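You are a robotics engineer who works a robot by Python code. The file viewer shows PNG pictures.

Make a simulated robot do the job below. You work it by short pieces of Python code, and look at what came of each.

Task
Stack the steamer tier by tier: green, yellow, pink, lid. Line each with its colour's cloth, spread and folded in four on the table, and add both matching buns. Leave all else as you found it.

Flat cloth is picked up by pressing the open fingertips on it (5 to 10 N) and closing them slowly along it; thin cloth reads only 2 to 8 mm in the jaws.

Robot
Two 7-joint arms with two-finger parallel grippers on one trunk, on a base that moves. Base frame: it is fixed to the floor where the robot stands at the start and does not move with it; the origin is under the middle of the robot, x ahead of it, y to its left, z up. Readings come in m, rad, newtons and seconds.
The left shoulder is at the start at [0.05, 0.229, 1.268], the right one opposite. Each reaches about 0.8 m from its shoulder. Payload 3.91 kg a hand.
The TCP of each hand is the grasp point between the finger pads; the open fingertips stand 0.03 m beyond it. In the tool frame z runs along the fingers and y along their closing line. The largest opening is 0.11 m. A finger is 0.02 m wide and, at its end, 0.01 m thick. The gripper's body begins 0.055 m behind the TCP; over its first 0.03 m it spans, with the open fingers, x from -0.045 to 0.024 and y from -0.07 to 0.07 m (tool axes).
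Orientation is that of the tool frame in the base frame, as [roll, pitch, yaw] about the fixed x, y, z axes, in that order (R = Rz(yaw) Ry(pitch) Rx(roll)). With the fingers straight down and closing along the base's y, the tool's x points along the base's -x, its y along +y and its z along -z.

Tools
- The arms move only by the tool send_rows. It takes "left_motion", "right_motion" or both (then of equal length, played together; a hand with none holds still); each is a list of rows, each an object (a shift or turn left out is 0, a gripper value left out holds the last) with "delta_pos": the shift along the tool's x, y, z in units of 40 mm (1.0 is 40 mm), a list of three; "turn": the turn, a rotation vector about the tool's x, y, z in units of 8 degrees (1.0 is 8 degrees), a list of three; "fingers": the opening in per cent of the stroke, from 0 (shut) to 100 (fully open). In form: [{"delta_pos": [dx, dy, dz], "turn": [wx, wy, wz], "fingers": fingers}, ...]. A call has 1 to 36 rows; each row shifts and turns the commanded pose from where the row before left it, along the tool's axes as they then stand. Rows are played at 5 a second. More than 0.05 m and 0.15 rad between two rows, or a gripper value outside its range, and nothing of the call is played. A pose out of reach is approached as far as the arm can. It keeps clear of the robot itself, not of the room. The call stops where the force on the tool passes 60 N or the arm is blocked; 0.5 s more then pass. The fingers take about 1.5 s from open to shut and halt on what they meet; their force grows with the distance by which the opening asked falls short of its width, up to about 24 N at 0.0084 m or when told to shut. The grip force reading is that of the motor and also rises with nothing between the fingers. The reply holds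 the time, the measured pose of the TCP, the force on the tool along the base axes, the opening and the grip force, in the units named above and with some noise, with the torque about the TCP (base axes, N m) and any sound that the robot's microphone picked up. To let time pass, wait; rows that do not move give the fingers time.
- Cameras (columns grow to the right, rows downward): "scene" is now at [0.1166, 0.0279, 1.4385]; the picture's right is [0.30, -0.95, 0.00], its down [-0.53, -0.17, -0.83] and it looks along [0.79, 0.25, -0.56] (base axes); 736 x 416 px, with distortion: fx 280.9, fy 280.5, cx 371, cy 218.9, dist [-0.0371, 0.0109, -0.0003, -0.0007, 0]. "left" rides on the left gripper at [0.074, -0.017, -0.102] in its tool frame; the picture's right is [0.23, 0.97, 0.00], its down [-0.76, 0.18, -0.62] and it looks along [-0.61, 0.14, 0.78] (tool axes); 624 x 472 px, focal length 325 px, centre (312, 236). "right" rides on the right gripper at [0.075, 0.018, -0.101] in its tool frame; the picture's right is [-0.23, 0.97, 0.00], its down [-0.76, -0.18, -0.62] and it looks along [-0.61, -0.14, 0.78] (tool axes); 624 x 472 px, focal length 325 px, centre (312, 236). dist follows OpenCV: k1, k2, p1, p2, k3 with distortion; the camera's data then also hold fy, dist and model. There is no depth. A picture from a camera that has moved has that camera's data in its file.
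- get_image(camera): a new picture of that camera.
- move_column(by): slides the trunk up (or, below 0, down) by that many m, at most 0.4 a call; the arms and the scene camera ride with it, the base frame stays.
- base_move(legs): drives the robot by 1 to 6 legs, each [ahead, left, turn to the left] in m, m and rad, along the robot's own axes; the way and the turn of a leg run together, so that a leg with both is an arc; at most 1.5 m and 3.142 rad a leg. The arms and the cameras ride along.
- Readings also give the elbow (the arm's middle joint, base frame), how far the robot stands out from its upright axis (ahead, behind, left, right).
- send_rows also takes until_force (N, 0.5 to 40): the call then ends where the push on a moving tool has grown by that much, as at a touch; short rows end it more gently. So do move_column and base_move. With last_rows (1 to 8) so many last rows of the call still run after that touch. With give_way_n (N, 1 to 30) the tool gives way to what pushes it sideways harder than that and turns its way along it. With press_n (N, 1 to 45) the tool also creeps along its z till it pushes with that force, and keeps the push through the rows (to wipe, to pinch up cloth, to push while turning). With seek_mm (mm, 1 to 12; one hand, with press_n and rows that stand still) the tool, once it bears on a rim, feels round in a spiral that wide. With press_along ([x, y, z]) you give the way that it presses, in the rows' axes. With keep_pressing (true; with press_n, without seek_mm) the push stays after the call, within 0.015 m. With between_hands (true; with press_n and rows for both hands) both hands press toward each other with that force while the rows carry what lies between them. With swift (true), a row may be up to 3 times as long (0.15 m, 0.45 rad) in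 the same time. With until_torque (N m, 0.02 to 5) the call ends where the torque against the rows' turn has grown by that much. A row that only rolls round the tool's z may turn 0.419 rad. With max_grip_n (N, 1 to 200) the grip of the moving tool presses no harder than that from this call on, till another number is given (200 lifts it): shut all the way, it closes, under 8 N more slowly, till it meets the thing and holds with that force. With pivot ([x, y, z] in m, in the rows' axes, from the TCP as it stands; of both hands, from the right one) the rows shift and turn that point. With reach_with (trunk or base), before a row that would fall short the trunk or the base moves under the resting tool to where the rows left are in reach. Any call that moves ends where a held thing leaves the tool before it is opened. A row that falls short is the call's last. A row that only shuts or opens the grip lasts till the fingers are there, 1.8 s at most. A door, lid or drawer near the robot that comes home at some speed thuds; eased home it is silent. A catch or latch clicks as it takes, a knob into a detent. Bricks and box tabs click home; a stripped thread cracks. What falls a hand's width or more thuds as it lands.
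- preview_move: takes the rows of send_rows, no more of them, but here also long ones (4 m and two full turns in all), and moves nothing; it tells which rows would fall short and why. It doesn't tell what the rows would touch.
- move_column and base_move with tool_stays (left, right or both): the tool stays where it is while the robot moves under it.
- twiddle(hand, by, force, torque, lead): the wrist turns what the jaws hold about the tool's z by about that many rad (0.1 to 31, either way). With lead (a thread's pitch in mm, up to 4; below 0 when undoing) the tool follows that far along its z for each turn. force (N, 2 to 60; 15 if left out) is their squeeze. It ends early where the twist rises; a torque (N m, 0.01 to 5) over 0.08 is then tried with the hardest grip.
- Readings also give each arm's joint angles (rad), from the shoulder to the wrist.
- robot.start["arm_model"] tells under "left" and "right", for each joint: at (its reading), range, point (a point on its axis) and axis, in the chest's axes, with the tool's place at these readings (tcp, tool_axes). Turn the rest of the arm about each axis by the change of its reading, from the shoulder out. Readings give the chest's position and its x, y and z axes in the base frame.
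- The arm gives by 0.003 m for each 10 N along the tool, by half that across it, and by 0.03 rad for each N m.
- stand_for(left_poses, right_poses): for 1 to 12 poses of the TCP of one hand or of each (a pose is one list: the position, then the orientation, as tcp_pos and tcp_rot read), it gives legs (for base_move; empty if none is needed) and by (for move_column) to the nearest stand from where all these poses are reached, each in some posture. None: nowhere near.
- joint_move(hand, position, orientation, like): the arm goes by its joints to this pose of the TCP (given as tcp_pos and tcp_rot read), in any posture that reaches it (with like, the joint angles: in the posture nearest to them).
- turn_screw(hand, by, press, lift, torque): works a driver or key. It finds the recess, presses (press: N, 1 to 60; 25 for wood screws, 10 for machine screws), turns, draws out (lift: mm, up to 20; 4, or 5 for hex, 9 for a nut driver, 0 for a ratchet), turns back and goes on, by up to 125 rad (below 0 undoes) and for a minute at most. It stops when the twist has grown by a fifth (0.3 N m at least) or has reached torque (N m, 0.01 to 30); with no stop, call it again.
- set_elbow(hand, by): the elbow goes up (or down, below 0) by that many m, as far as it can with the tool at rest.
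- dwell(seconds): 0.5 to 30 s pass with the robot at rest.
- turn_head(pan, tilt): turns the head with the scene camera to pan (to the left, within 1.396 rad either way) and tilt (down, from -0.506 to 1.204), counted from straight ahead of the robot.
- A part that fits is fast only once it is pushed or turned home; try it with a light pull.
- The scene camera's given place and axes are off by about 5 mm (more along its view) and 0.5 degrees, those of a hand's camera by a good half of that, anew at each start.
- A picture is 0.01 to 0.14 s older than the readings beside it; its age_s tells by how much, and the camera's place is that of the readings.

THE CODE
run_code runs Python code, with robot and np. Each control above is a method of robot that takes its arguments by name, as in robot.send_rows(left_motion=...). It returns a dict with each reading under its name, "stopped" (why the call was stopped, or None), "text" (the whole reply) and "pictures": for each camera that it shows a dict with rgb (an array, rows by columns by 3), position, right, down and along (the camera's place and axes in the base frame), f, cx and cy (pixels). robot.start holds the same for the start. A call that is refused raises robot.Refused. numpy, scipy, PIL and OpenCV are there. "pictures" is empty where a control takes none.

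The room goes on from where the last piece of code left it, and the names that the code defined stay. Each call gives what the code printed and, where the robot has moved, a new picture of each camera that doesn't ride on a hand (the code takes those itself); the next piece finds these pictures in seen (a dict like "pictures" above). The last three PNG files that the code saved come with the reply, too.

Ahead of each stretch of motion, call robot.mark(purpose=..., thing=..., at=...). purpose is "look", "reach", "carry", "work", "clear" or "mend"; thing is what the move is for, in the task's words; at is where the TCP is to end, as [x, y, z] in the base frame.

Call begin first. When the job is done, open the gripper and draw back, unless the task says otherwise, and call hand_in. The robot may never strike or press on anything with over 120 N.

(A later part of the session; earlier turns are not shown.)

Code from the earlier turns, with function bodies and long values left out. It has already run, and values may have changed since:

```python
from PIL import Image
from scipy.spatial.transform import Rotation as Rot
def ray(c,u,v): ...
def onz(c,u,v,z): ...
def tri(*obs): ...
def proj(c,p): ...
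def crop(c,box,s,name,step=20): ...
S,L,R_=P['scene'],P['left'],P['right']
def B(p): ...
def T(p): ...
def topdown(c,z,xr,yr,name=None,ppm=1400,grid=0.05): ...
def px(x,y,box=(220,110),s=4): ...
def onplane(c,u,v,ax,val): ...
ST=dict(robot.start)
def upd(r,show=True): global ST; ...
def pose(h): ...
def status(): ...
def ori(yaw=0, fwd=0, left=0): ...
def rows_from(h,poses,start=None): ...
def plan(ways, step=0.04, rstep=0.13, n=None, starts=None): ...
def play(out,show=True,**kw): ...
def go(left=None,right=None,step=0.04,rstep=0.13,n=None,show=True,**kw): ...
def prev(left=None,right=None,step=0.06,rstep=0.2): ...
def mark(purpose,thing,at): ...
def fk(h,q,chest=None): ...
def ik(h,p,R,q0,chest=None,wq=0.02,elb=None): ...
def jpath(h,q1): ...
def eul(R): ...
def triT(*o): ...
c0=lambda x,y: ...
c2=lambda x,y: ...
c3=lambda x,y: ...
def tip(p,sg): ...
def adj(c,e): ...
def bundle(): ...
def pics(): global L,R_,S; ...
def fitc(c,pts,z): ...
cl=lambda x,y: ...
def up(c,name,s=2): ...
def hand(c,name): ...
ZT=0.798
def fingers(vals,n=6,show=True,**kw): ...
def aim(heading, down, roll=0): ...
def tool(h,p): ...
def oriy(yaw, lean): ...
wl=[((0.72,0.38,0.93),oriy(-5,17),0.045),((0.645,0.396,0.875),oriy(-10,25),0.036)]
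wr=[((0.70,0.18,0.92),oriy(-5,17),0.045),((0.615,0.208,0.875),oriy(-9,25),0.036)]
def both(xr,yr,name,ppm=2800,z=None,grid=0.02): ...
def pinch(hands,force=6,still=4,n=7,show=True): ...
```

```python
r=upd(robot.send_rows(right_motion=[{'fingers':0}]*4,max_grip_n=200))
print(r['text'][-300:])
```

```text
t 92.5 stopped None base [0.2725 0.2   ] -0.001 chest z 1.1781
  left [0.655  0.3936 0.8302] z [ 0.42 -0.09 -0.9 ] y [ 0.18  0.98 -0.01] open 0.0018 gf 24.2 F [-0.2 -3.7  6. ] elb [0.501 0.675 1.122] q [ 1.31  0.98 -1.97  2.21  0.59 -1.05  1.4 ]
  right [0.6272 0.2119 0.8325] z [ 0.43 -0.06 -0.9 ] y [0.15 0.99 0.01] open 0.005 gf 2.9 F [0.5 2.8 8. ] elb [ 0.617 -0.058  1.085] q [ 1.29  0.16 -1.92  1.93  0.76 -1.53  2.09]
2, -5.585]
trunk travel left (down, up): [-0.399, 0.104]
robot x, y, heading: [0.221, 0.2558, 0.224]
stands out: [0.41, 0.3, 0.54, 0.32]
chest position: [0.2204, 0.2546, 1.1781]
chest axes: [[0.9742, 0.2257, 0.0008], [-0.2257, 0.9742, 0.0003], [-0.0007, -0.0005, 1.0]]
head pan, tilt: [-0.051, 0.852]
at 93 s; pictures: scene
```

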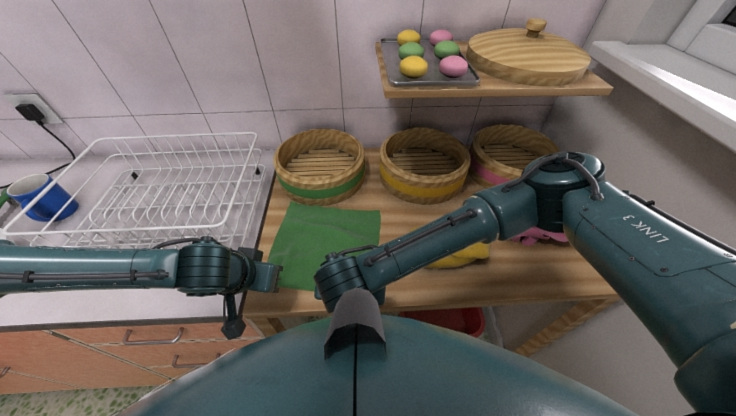

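```python
mark('mend','green cloth',pose('right')[0])
r=upd(robot.send_rows(right_motion=[{'fingers':8.5},{'fingers':0},{'fingers':0}]))
pics();hand(R_,'r.png')
```

```text
t 99.8 stopped None base [0.2725 0.2   ] -0.001 chest z 1.178
  left [0.6552 0.3944 0.8302] z [ 0.42 -0.09 -0.9 ] y [ 0.18  0.98 -0.01] open 0.0018 gf 23.7 F [-0.6 -2.4  6.6] elb [0.501 0.676 1.123] q [ 1.31  0.98 -1.97  2.21  0.59 -1.05  1.39]
  right [0.6279 0.2147 0.8331] z [ 0.43 -0.03 -0.9 ] y [0.14 0.99 0.03] open 0.0022 gf 6.8 F [0.2 2.6 0.6] elb [ 0.617 -0.059  1.084] q [ 1.28  0.16 -1.92  1.94  0.74 -1.52  2.1 ]
at 100 s; pictures: scene, r.png
```

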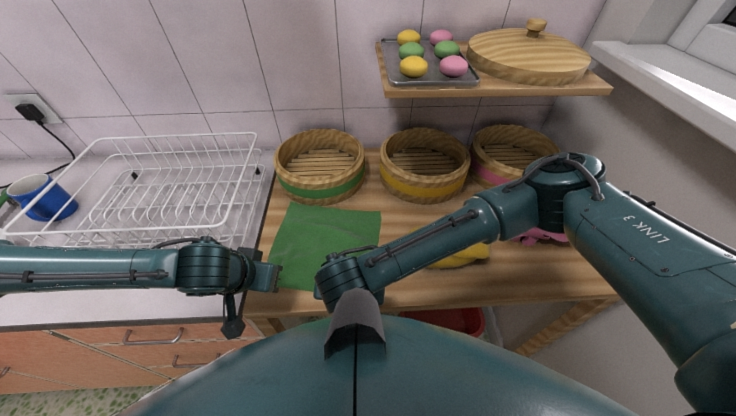

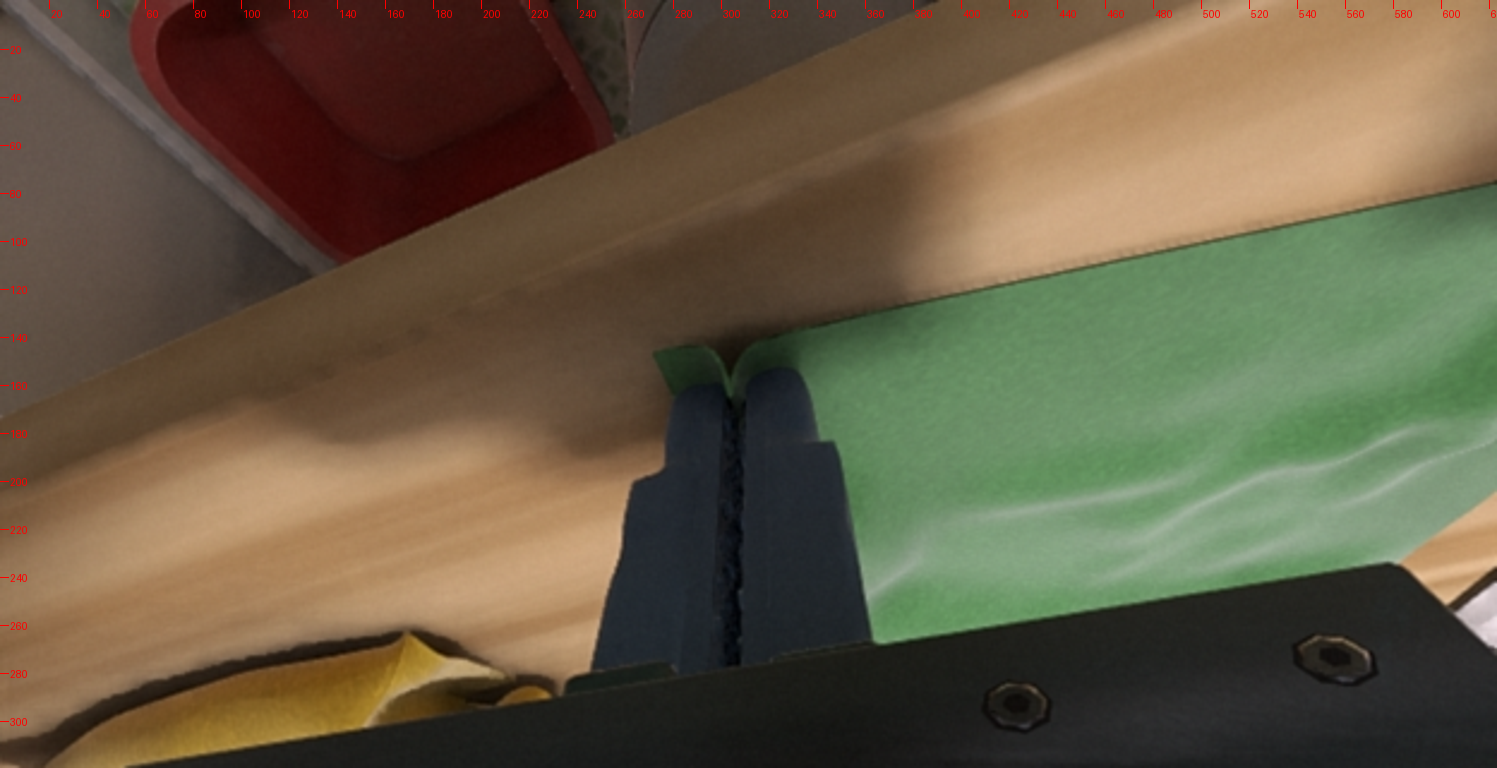

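```python
mark('work','green cloth',[0.80,0.19,0.84])
go(left=[((0.643,0.385,0.86),oriy(-7,22)),((0.622,0.362,0.905),oriy(0,18))],right=[((0.624,0.207,0.86),oriy(-7,22)),((0.618,0.184,0.905),oriy(0,18))],step=0.018)
pics();hand(L,'l.png');hand(R_,'r.png');topdown(S,ZT,(0.58,0.9),(0.08,0.46),'s.png',ppm=2800,grid=0.02)
```

```text
["left joints allow a turn about the tool's z of: [4.887, -1.571]", "right joints allow a turn about the tool's z of: [1.571, -5.236]"]
t 101.5 stopped None base [0.2725 0.2001] -0.001 chest z 1.1778
  left [0.6224 0.3623 0.9017] z [ 0.31  0.   -0.95] y [0. 1. 0.] open 0.0018 gf 23.8 F [ 0.1 -3.9  0.1] elb [0.533 0.654 1.147] q [ 1.45  0.87 -1.84  2.36  0.94 -1.38  1.59]
  right [0.6189 0.1825 0.9024] z [ 0.3  -0.02 -0.96] y [ 0.01  1.   -0.02] open 0.0023 gf 7.0 F [ 0.5  4.6 -0.1] elb [ 0.621 -0.105  1.131] q [ 1.43  0.31 -1.78  2.11  1.04 -1.53  1.86]
at 102 s; pictures: scene, l.png, r.png, s.png
```

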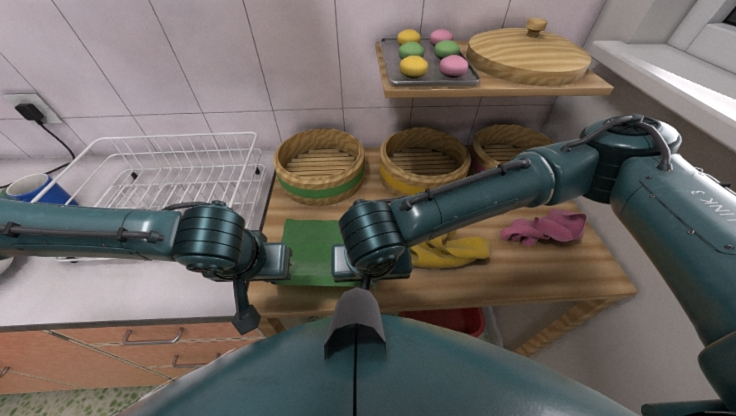

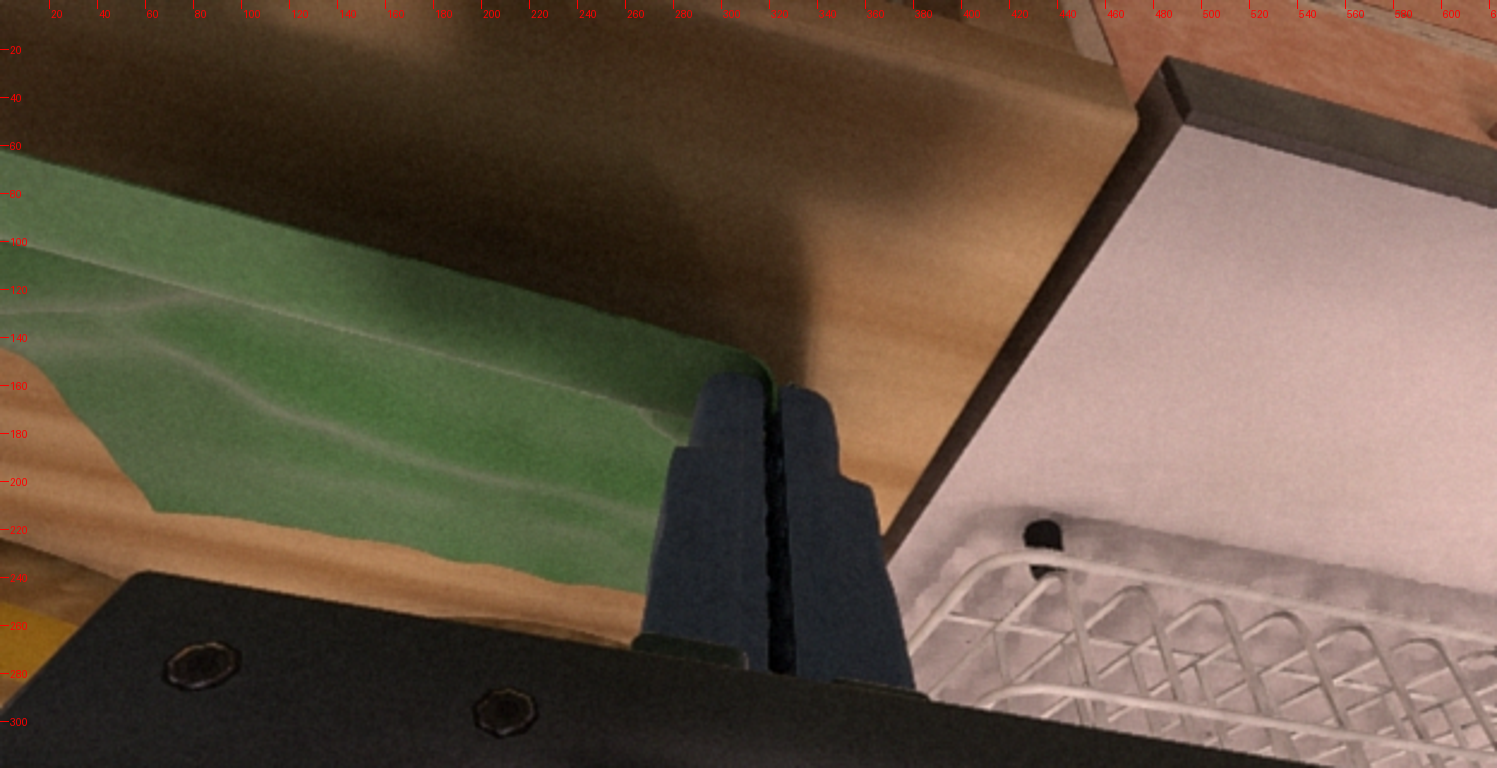

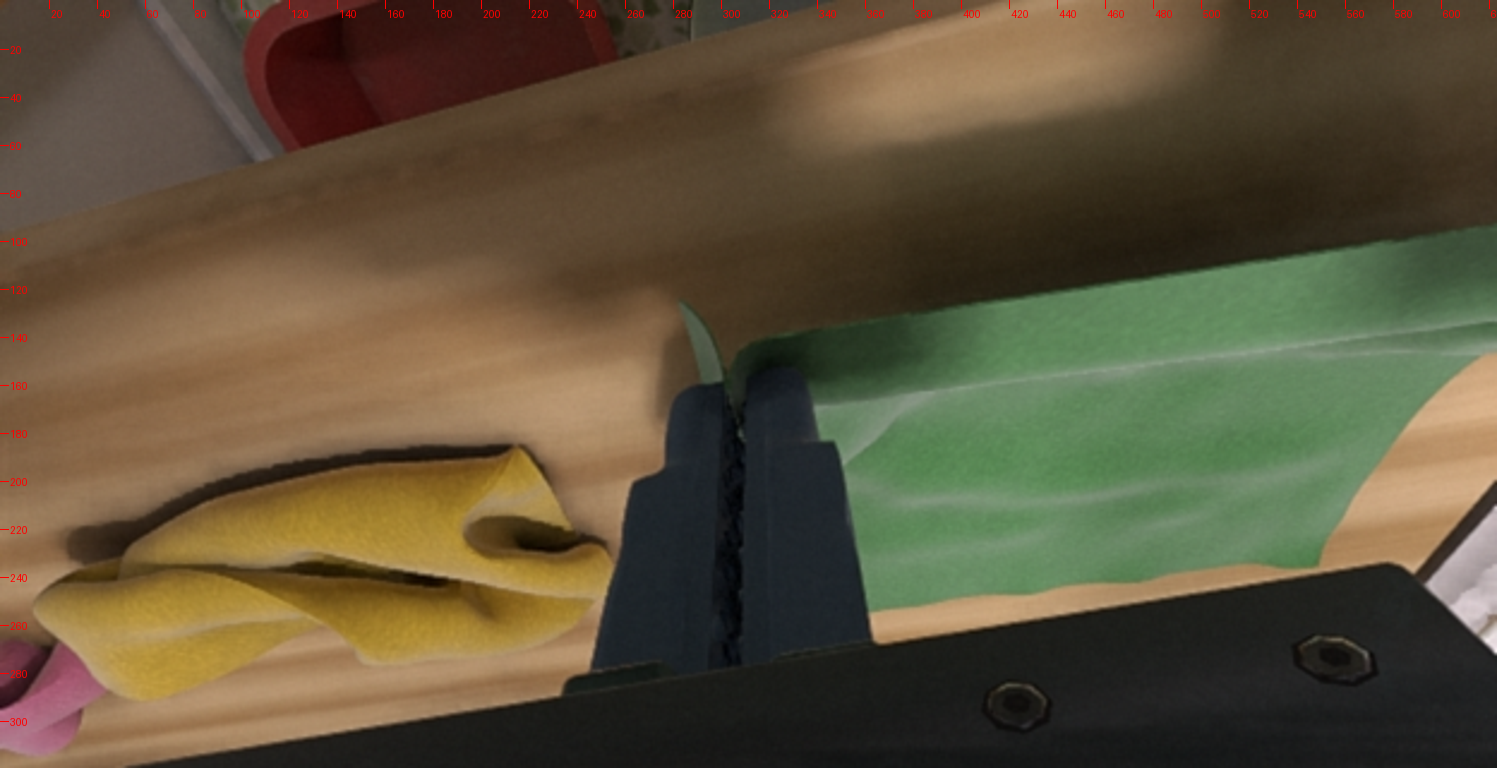

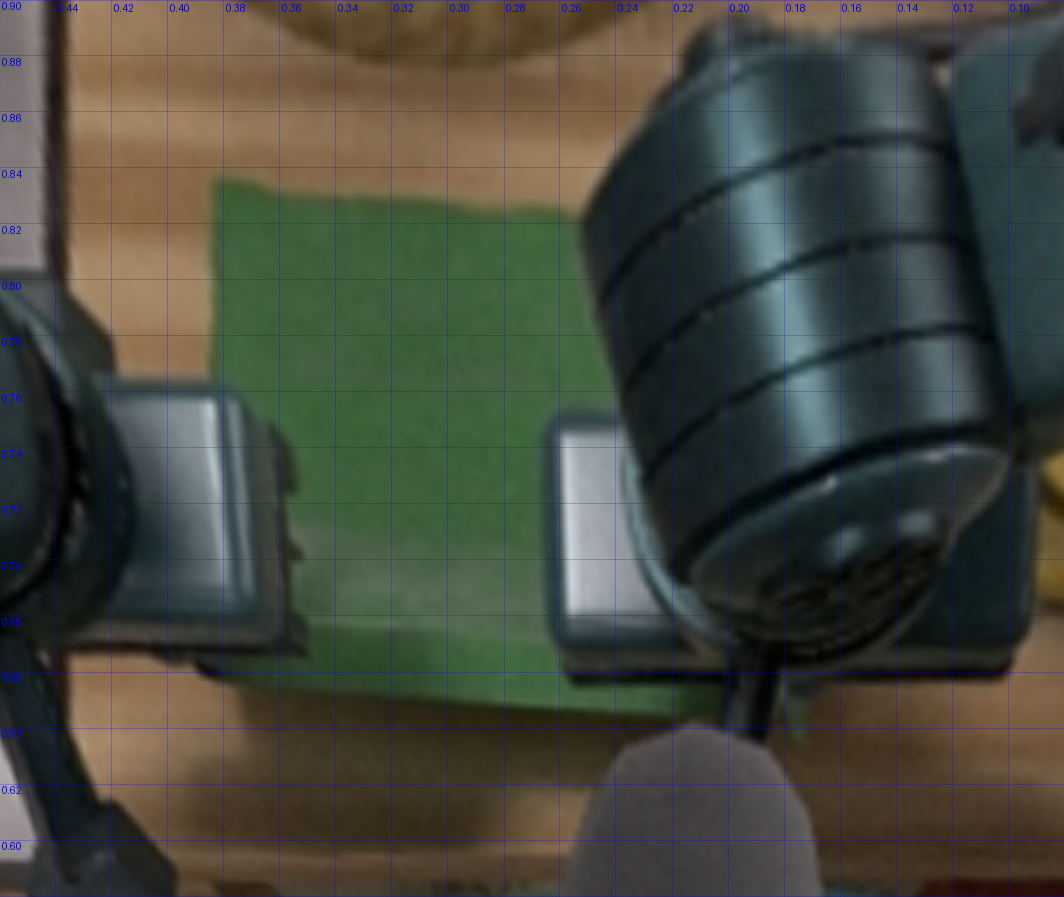

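```python
wl=[((0.598,0.355,0.925),oriy(0,2)),((0.63,0.355,0.94),oriy(0,-5)),((0.68,0.355,0.935),oriy(0,-10))]
wr=[((0.598,0.19,0.925),oriy(0,2)),((0.63,0.19,0.94),oriy(0,-5)),((0.68,0.19,0.935),oriy(0,-10))]
prev(left=wl,right=wr)
go(left=wl,right=wr,step=0.015)
pics();hand(L,'l.png');hand(R_,'r.png');topdown(S,ZT,(0.58,0.9),(0.08,0.46),'s.png',ppm=2800,grid=0.02)
```

```text
every row is in reach
["left joints allow a turn about the tool's z of: [4.014, -1.92]", "right joints allow a turn about the tool's z of: [1.571, -4.189]"]
t 103.9 stopped None base [0.2725 0.2   ] -0.001 chest z 1.181
  left [0.6806 0.3563 0.9352] z [-0.17  0.01 -0.99] y [-0.    1.    0.01] open 0.0018 gf 23.6 F [-0.3 -0.2 -0.3] elb [0.57  0.615 1.165] q [ 1.52  0.71 -1.69  1.84  1.64 -1.52  1.13]
  right [0.6789 0.1889 0.9347] z [-0.17 -0.01 -0.99] y [-0.    1.   -0.01] open 0.0021 gf 6.4 F [-0.3 -0.2  0. ] elb [ 0.622 -0.096  1.132] q [ 1.41  0.28 -1.56  1.62  1.58 -1.6   1.34]
at 104 s; pictures: scene, l.png, r.png, s.png
```

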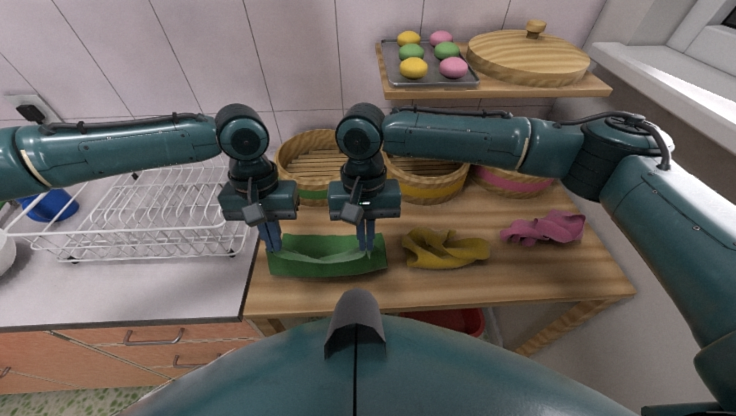

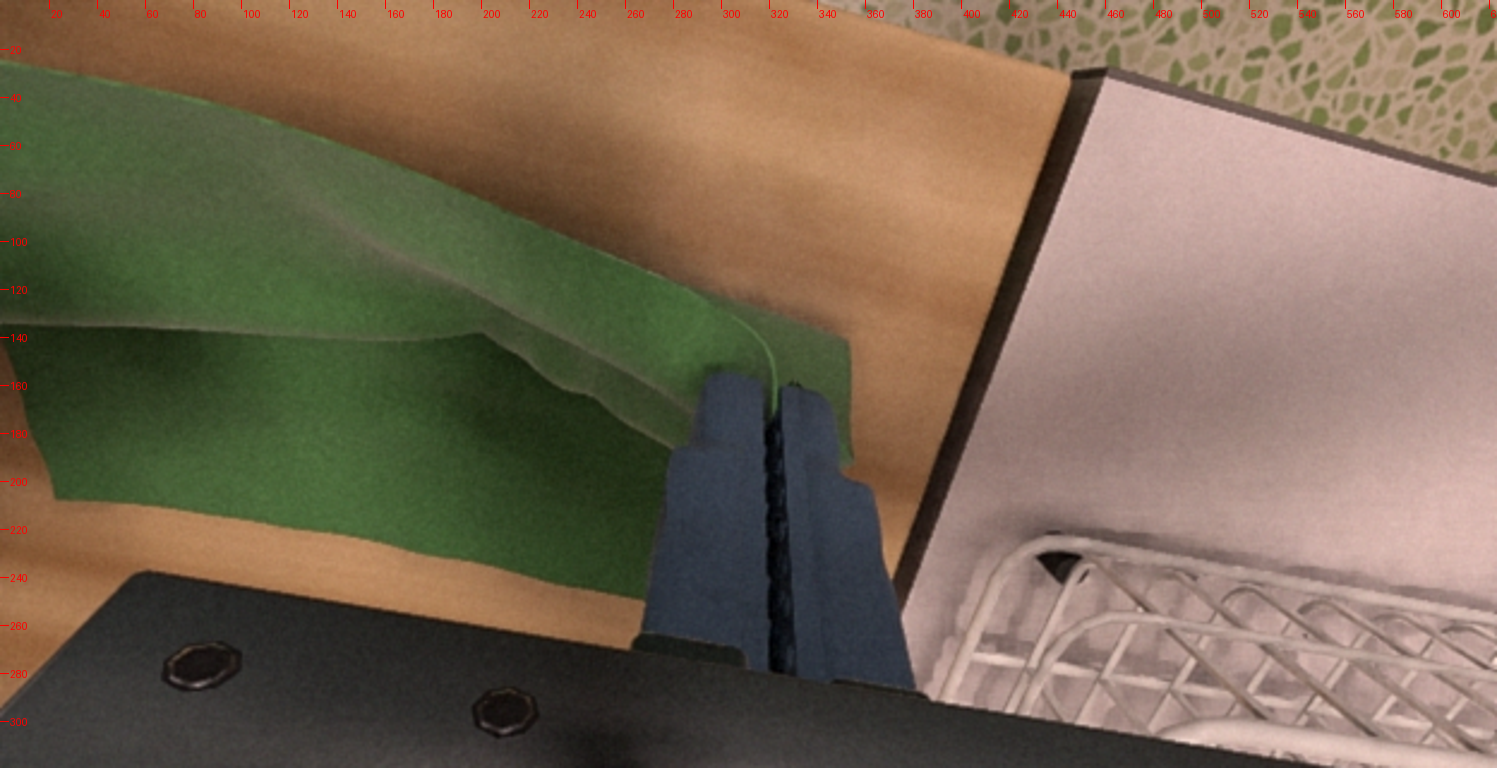

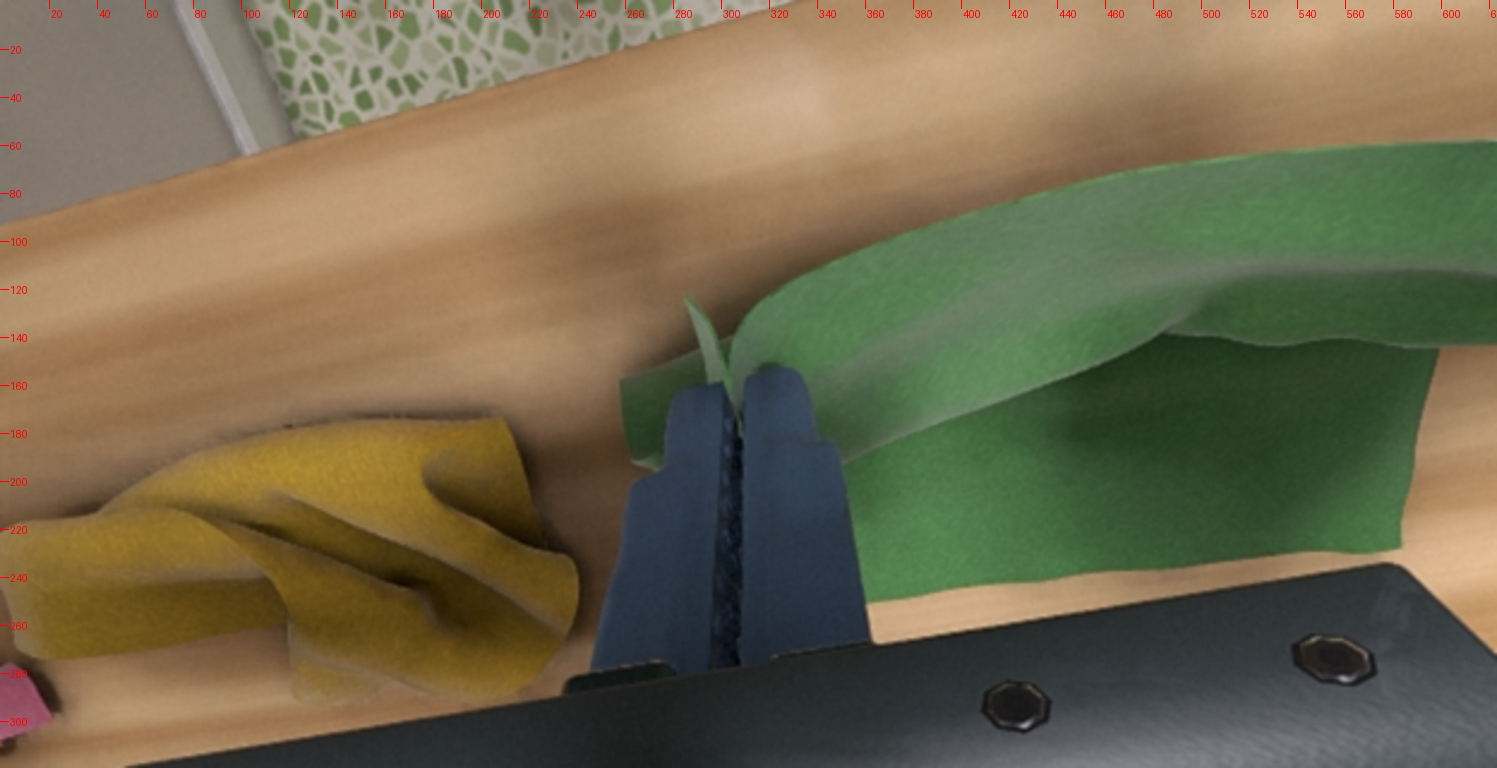

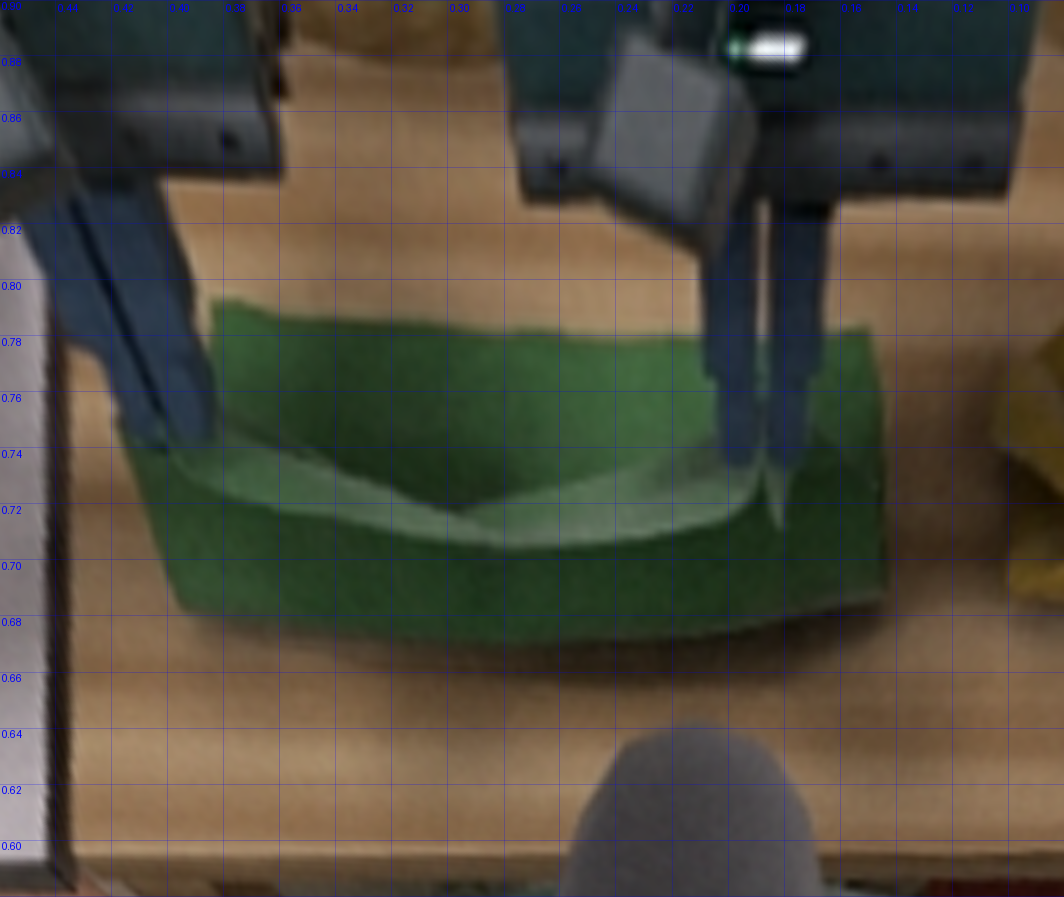

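```python
def attip(p,R): return np.array(p,float)-0.03*R[:,2]
Rl1,Rr1=ori(15,-12,-4),ori(-15,-12,4);Rl2,Rr2=ori(30,-14,-8),ori(-30,-12,8)
wl=[(attip((0.735,0.356,0.888),Rl1),Rl1),(attip((0.783,0.357,0.825),Rl2),Rl2)]
wr=[(attip((0.73,0.186,0.888),Rr1),Rr1),(attip((0.775,0.185,0.825),Rr2),Rr2)]
prev(left=wl,right=wr)
print(ik('right',wr[-1][0],Rr2,np.array(ST['right_joint angles'])))
```

```text
every row is in reach
(array([ 1.2758,  0.171 , -1.5406,  1.0396,  1.5814, -1.436 ,  1.3725]), 0.0, 0.0, array([[ 0.323 ,  0.0348,  1.181 ],
       [ 0.3231, -0.0296,  1.181 ],
       [ 0.4109, -0.0452,  1.1543],
       [ 0.6189, -0.0619,  1.0918],
       [ 0.6933, -0.0014,  1.0714],
       [ 0.8205,  0.1546,  1.0381],
       [ 0.8091,  0.1622,  0.9848]]))
at 104 s; pictures: scene
```

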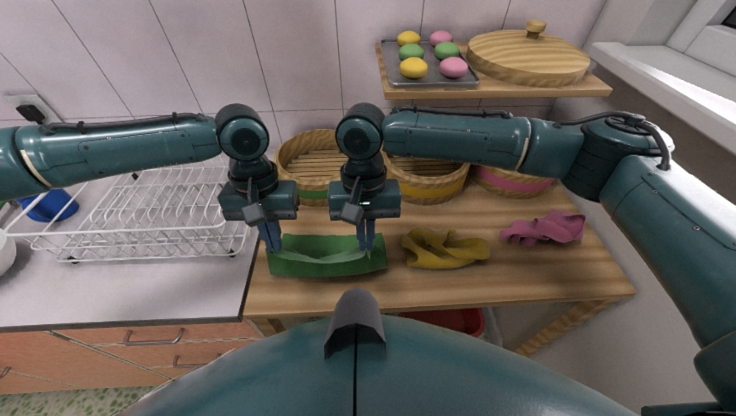

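```python
mark('work','green cloth',wr[-1][0])
go(left=wl,right=wr,step=0.015,rstep=0.08)
pics();hand(L,'l.png');hand(R_,'r.png');topdown(S,ZT,(0.58,0.9),(0.08,0.46),'s.png',ppm=2800,grid=0.02)
```

```text
["left joints allow a turn about the tool's z of: [4.014, -1.92]", "right joints allow a turn about the tool's z of: [1.571, -4.363]"]
t 106.8 stopped None base [0.2725 0.2001] -0.001 chest z 1.1775
  left [0.7896 0.3604 0.8531] z [-0.24 -0.14 -0.96] y [-0.5   0.87  0.  ] open 0.0018 gf 24.7 F [-0.6 -0.9 -0.5] elb [0.599 0.554 1.115] q [ 1.36  0.48 -1.67  1.14  1.75 -1.42  1.15]
  right [0.7817 0.1809 0.8531] z [-0.21  0.14 -0.97] y [0.5  0.86 0.02] open 0.0021 gf 6.6 F [-0.3 -0.4 -0.1] elb [ 0.62  -0.062  1.091] q [ 1.28  0.17 -1.55  1.04  1.59 -1.44  1.37]
at 107 s; pictures: scene, l.png, r.png, s.png
```

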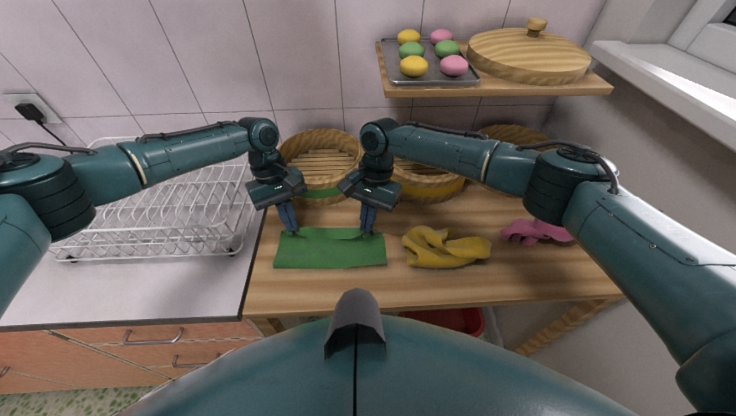

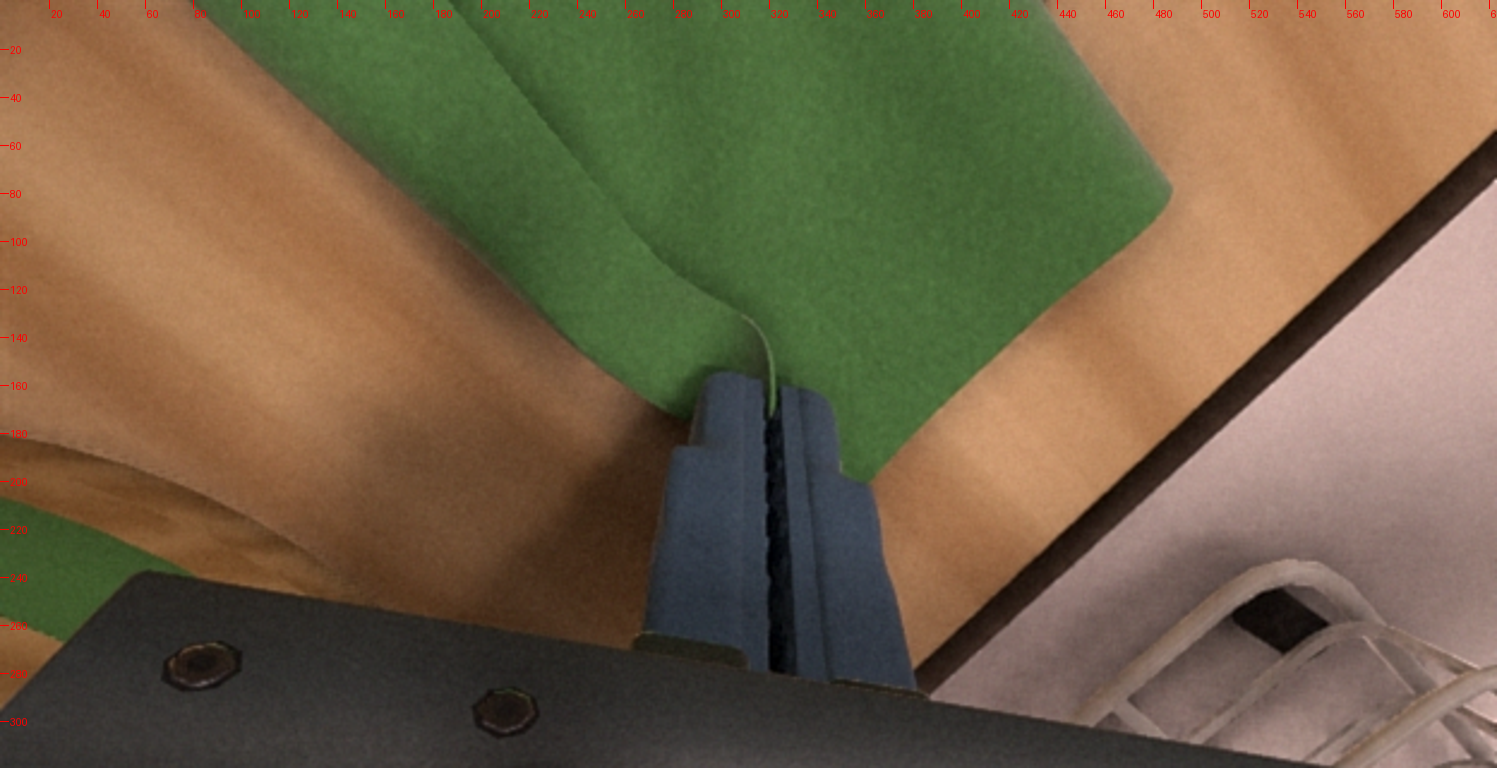

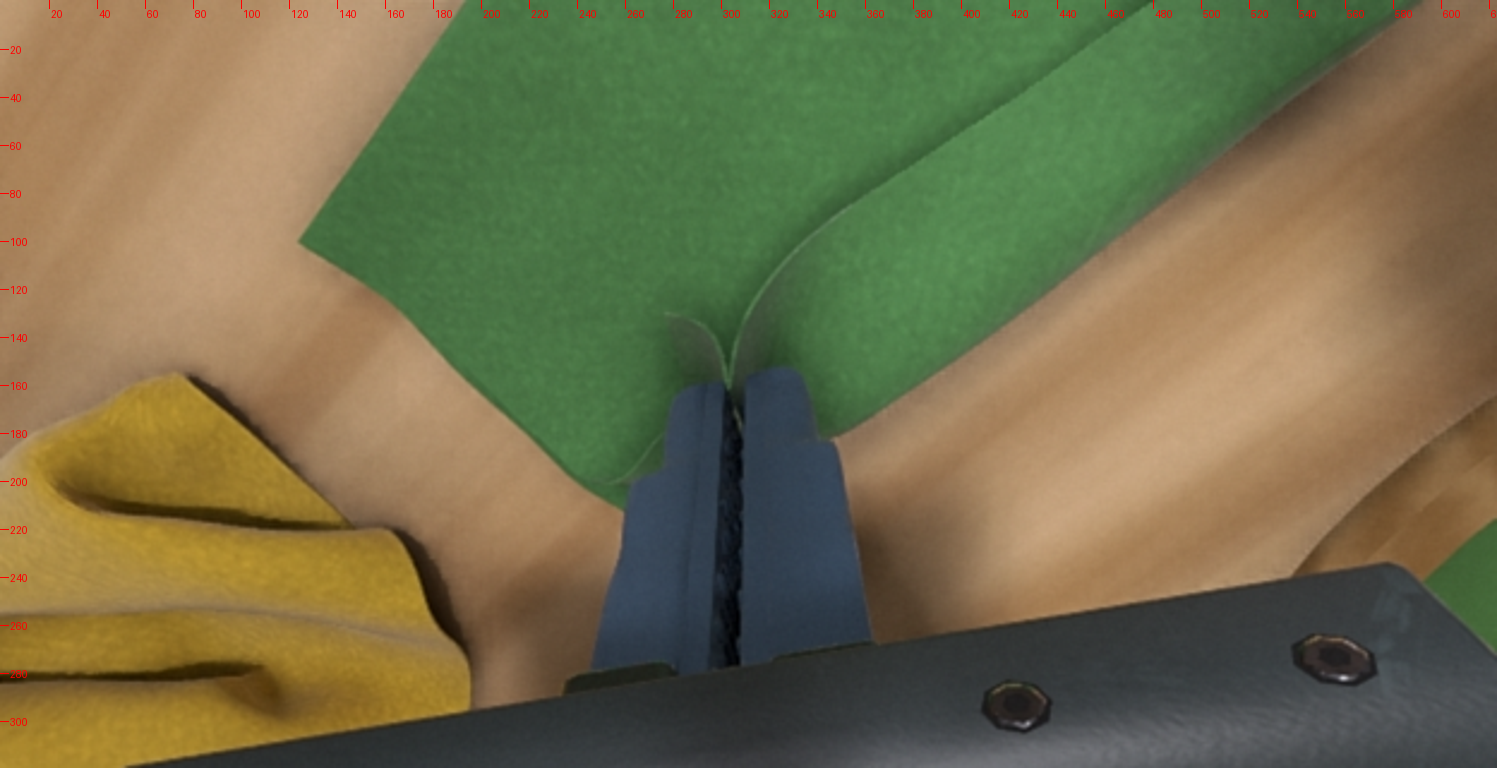

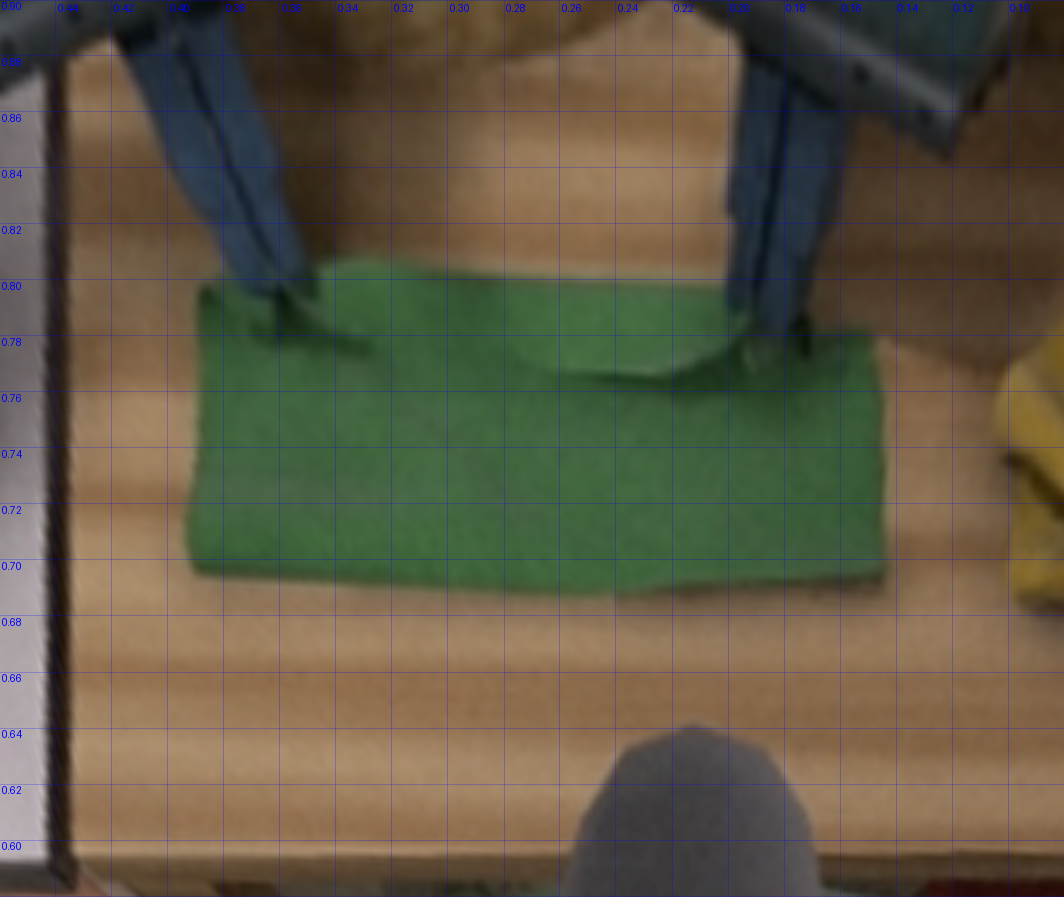

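```python
Rl3,Rr3=ori(30,-24,-8),ori(-30,-22,8)
wl=[(attip((0.762,0.357,0.858),Rl2),Rl2),(attip((0.738,0.357,0.852),Rl3),Rl3)]
wr=[(attip((0.756,0.185,0.858),Rr2),Rr2),(attip((0.732,0.185,0.852),Rr3),Rr3)]
prev(left=wl,right=wr)
mark('work','green cloth',wr[-1][0])
go(left=wl,right=wr,step=0.012,rstep=0.08)
pics();hand(L,'l.png');hand(R_,'r.png');topdown(S,ZT,(0.58,0.9),(0.08,0.46),'s.png',ppm=2800,grid=0.02)
```

```text
every row is in reach
["left joints allow a turn about the tool's z of: [4.189, -2.094]", "right joints allow a turn about the tool's z of: [1.571, -4.363]"]
t 108.8 stopped None base [0.2725 0.2   ] -0.001 chest z 1.1775
  left [0.7505 0.3615 0.8791] z [-0.41 -0.14 -0.9 ] y [-0.48  0.87  0.09] open 0.0018 gf 23.9 F [-0.5 -0.3 -0.3] elb [0.596 0.564 1.123] q [ 1.38  0.52 -1.67  1.22  1.86 -1.57  1.2 ]
  right [0.7433 0.1809 0.8797] z [-0.38  0.13 -0.92] y [ 0.49  0.87 -0.07] open 0.0021 gf 6.4 F [-0.1  0.  -0.4] elb [ 0.619 -0.069  1.092] q [ 1.29  0.19 -1.5   1.11  1.7  -1.59  1.43]
at 109 s; pictures: scene, l.png, r.png, s.png
```

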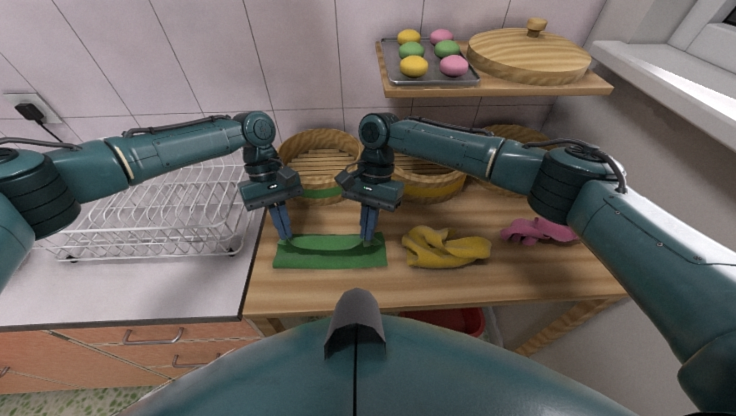

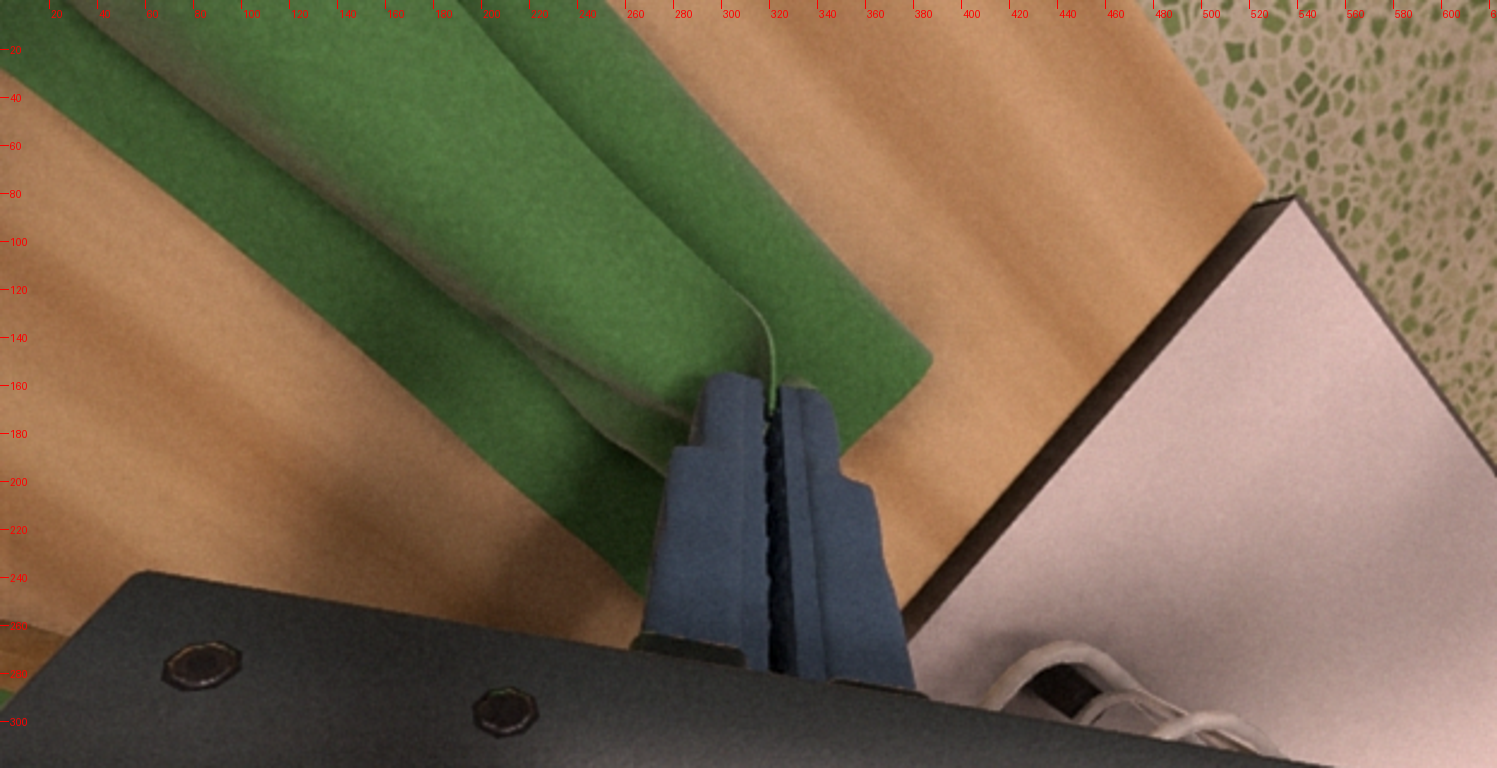

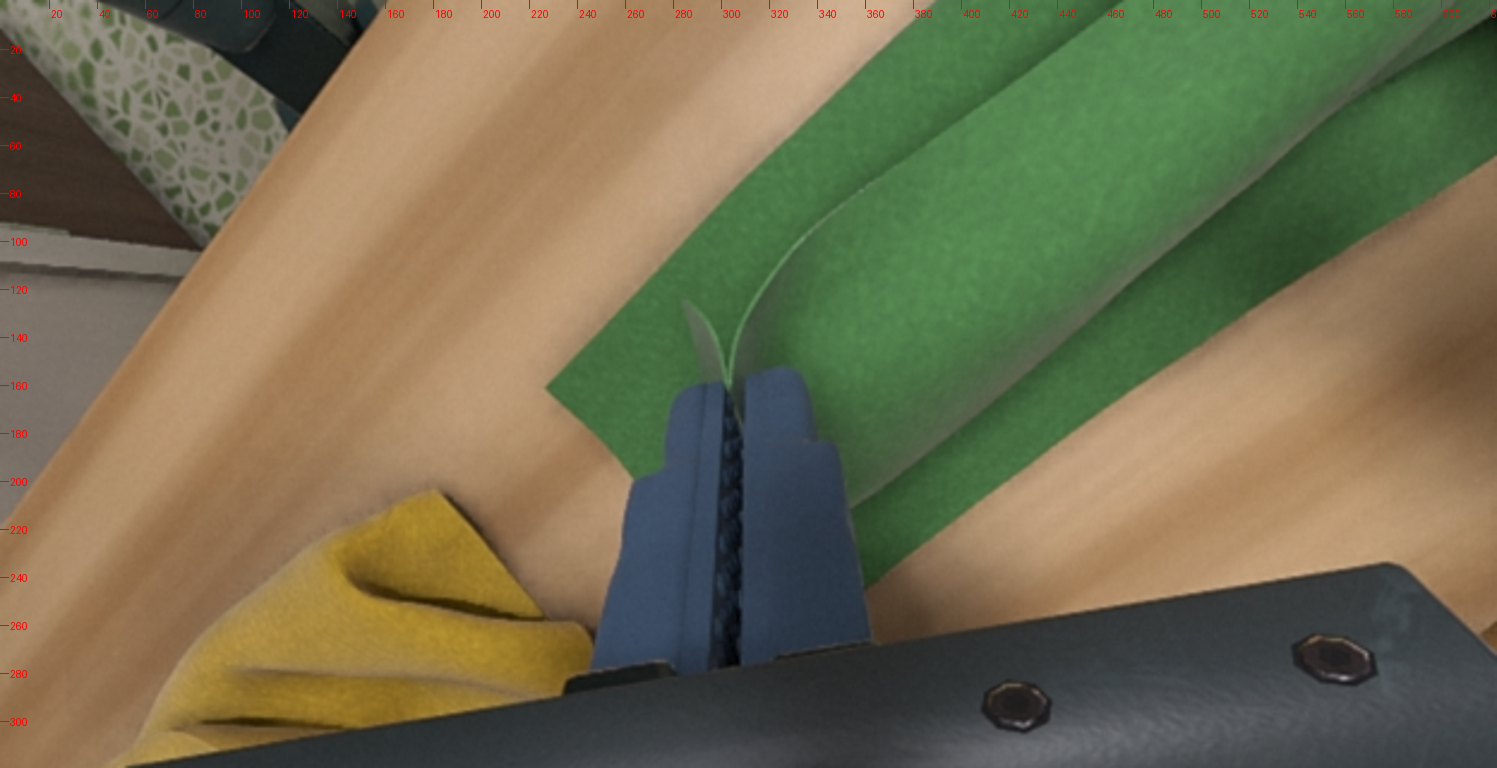

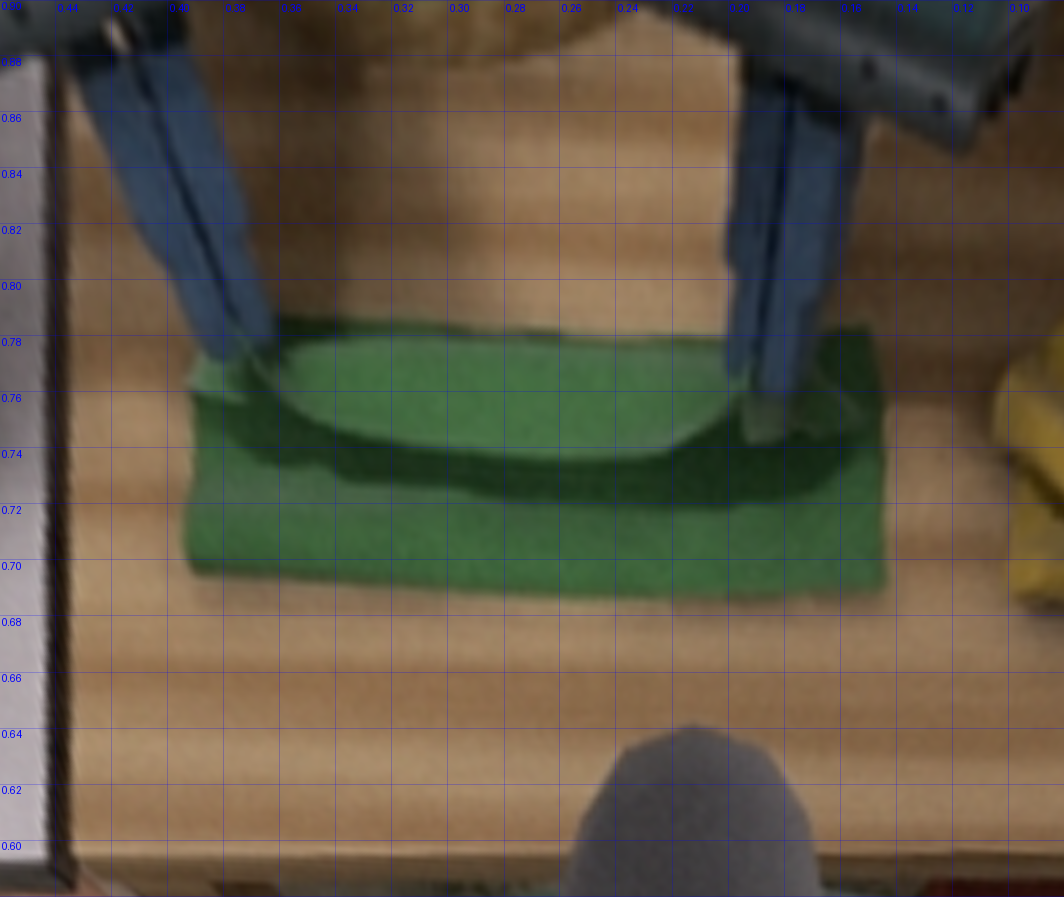

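```python
Rl4,Rr4=ori(60,-10,-15),ori(-60,-10,15);Rl5,Rr5=ori(88,0,-20),ori(-88,0,20)
wl=[(attip((0.705,0.355,0.895),Rl4),Rl4),(attip((0.66,0.353,0.905),Rl5),Rl5)]
wr=[(attip((0.70,0.187,0.895),Rr4),Rr4),(attip((0.656,0.188,0.905),Rr5),Rr5)]
prev(left=wl,right=wr)
mark('mend','green cloth',wr[-1][0])
go(left=wl,right=wr,step=0.015,rstep=0.11)
pics();hand(L,'l.png');crop(S,(230,170,430,310),6,'r.png',10);topdown(S,ZT,(0.58,0.9),(0.08,0.46),'s.png',ppm=2800,grid=0.02)
```

```text
every row is in reach
["left joints allow a turn about the tool's z of: [5.585, -0.349]", "right joints allow a turn about the tool's z of: [0.0, -5.934]"]
t 111.5 stopped None base [0.2725 0.2   ] -0.001 chest z 1.1782
  left [0.6598 0.3629 0.9333] z [-0.   -0.34 -0.94] y [-1.    0.03 -0.01] open 0.0018 gf 23.6 F [-0.3 -0.1 -0.4] elb [0.503 0.68  1.158] q [ 1.47  1.   -1.69  2.07  1.61 -1.12  2.56]
  right [0.6556 0.1781 0.9337] z [ 0.    0.35 -0.94] y [1.   0.03 0.01] open 0.0022 gf 6.6 F [-0.1 -0.2  0.1] elb [ 0.586 -0.18   1.11 ] q [ 1.31  0.57 -1.5   1.99  1.4  -1.24  2.94]
at 112 s; pictures: scene, l.png, r.png, s.png
```

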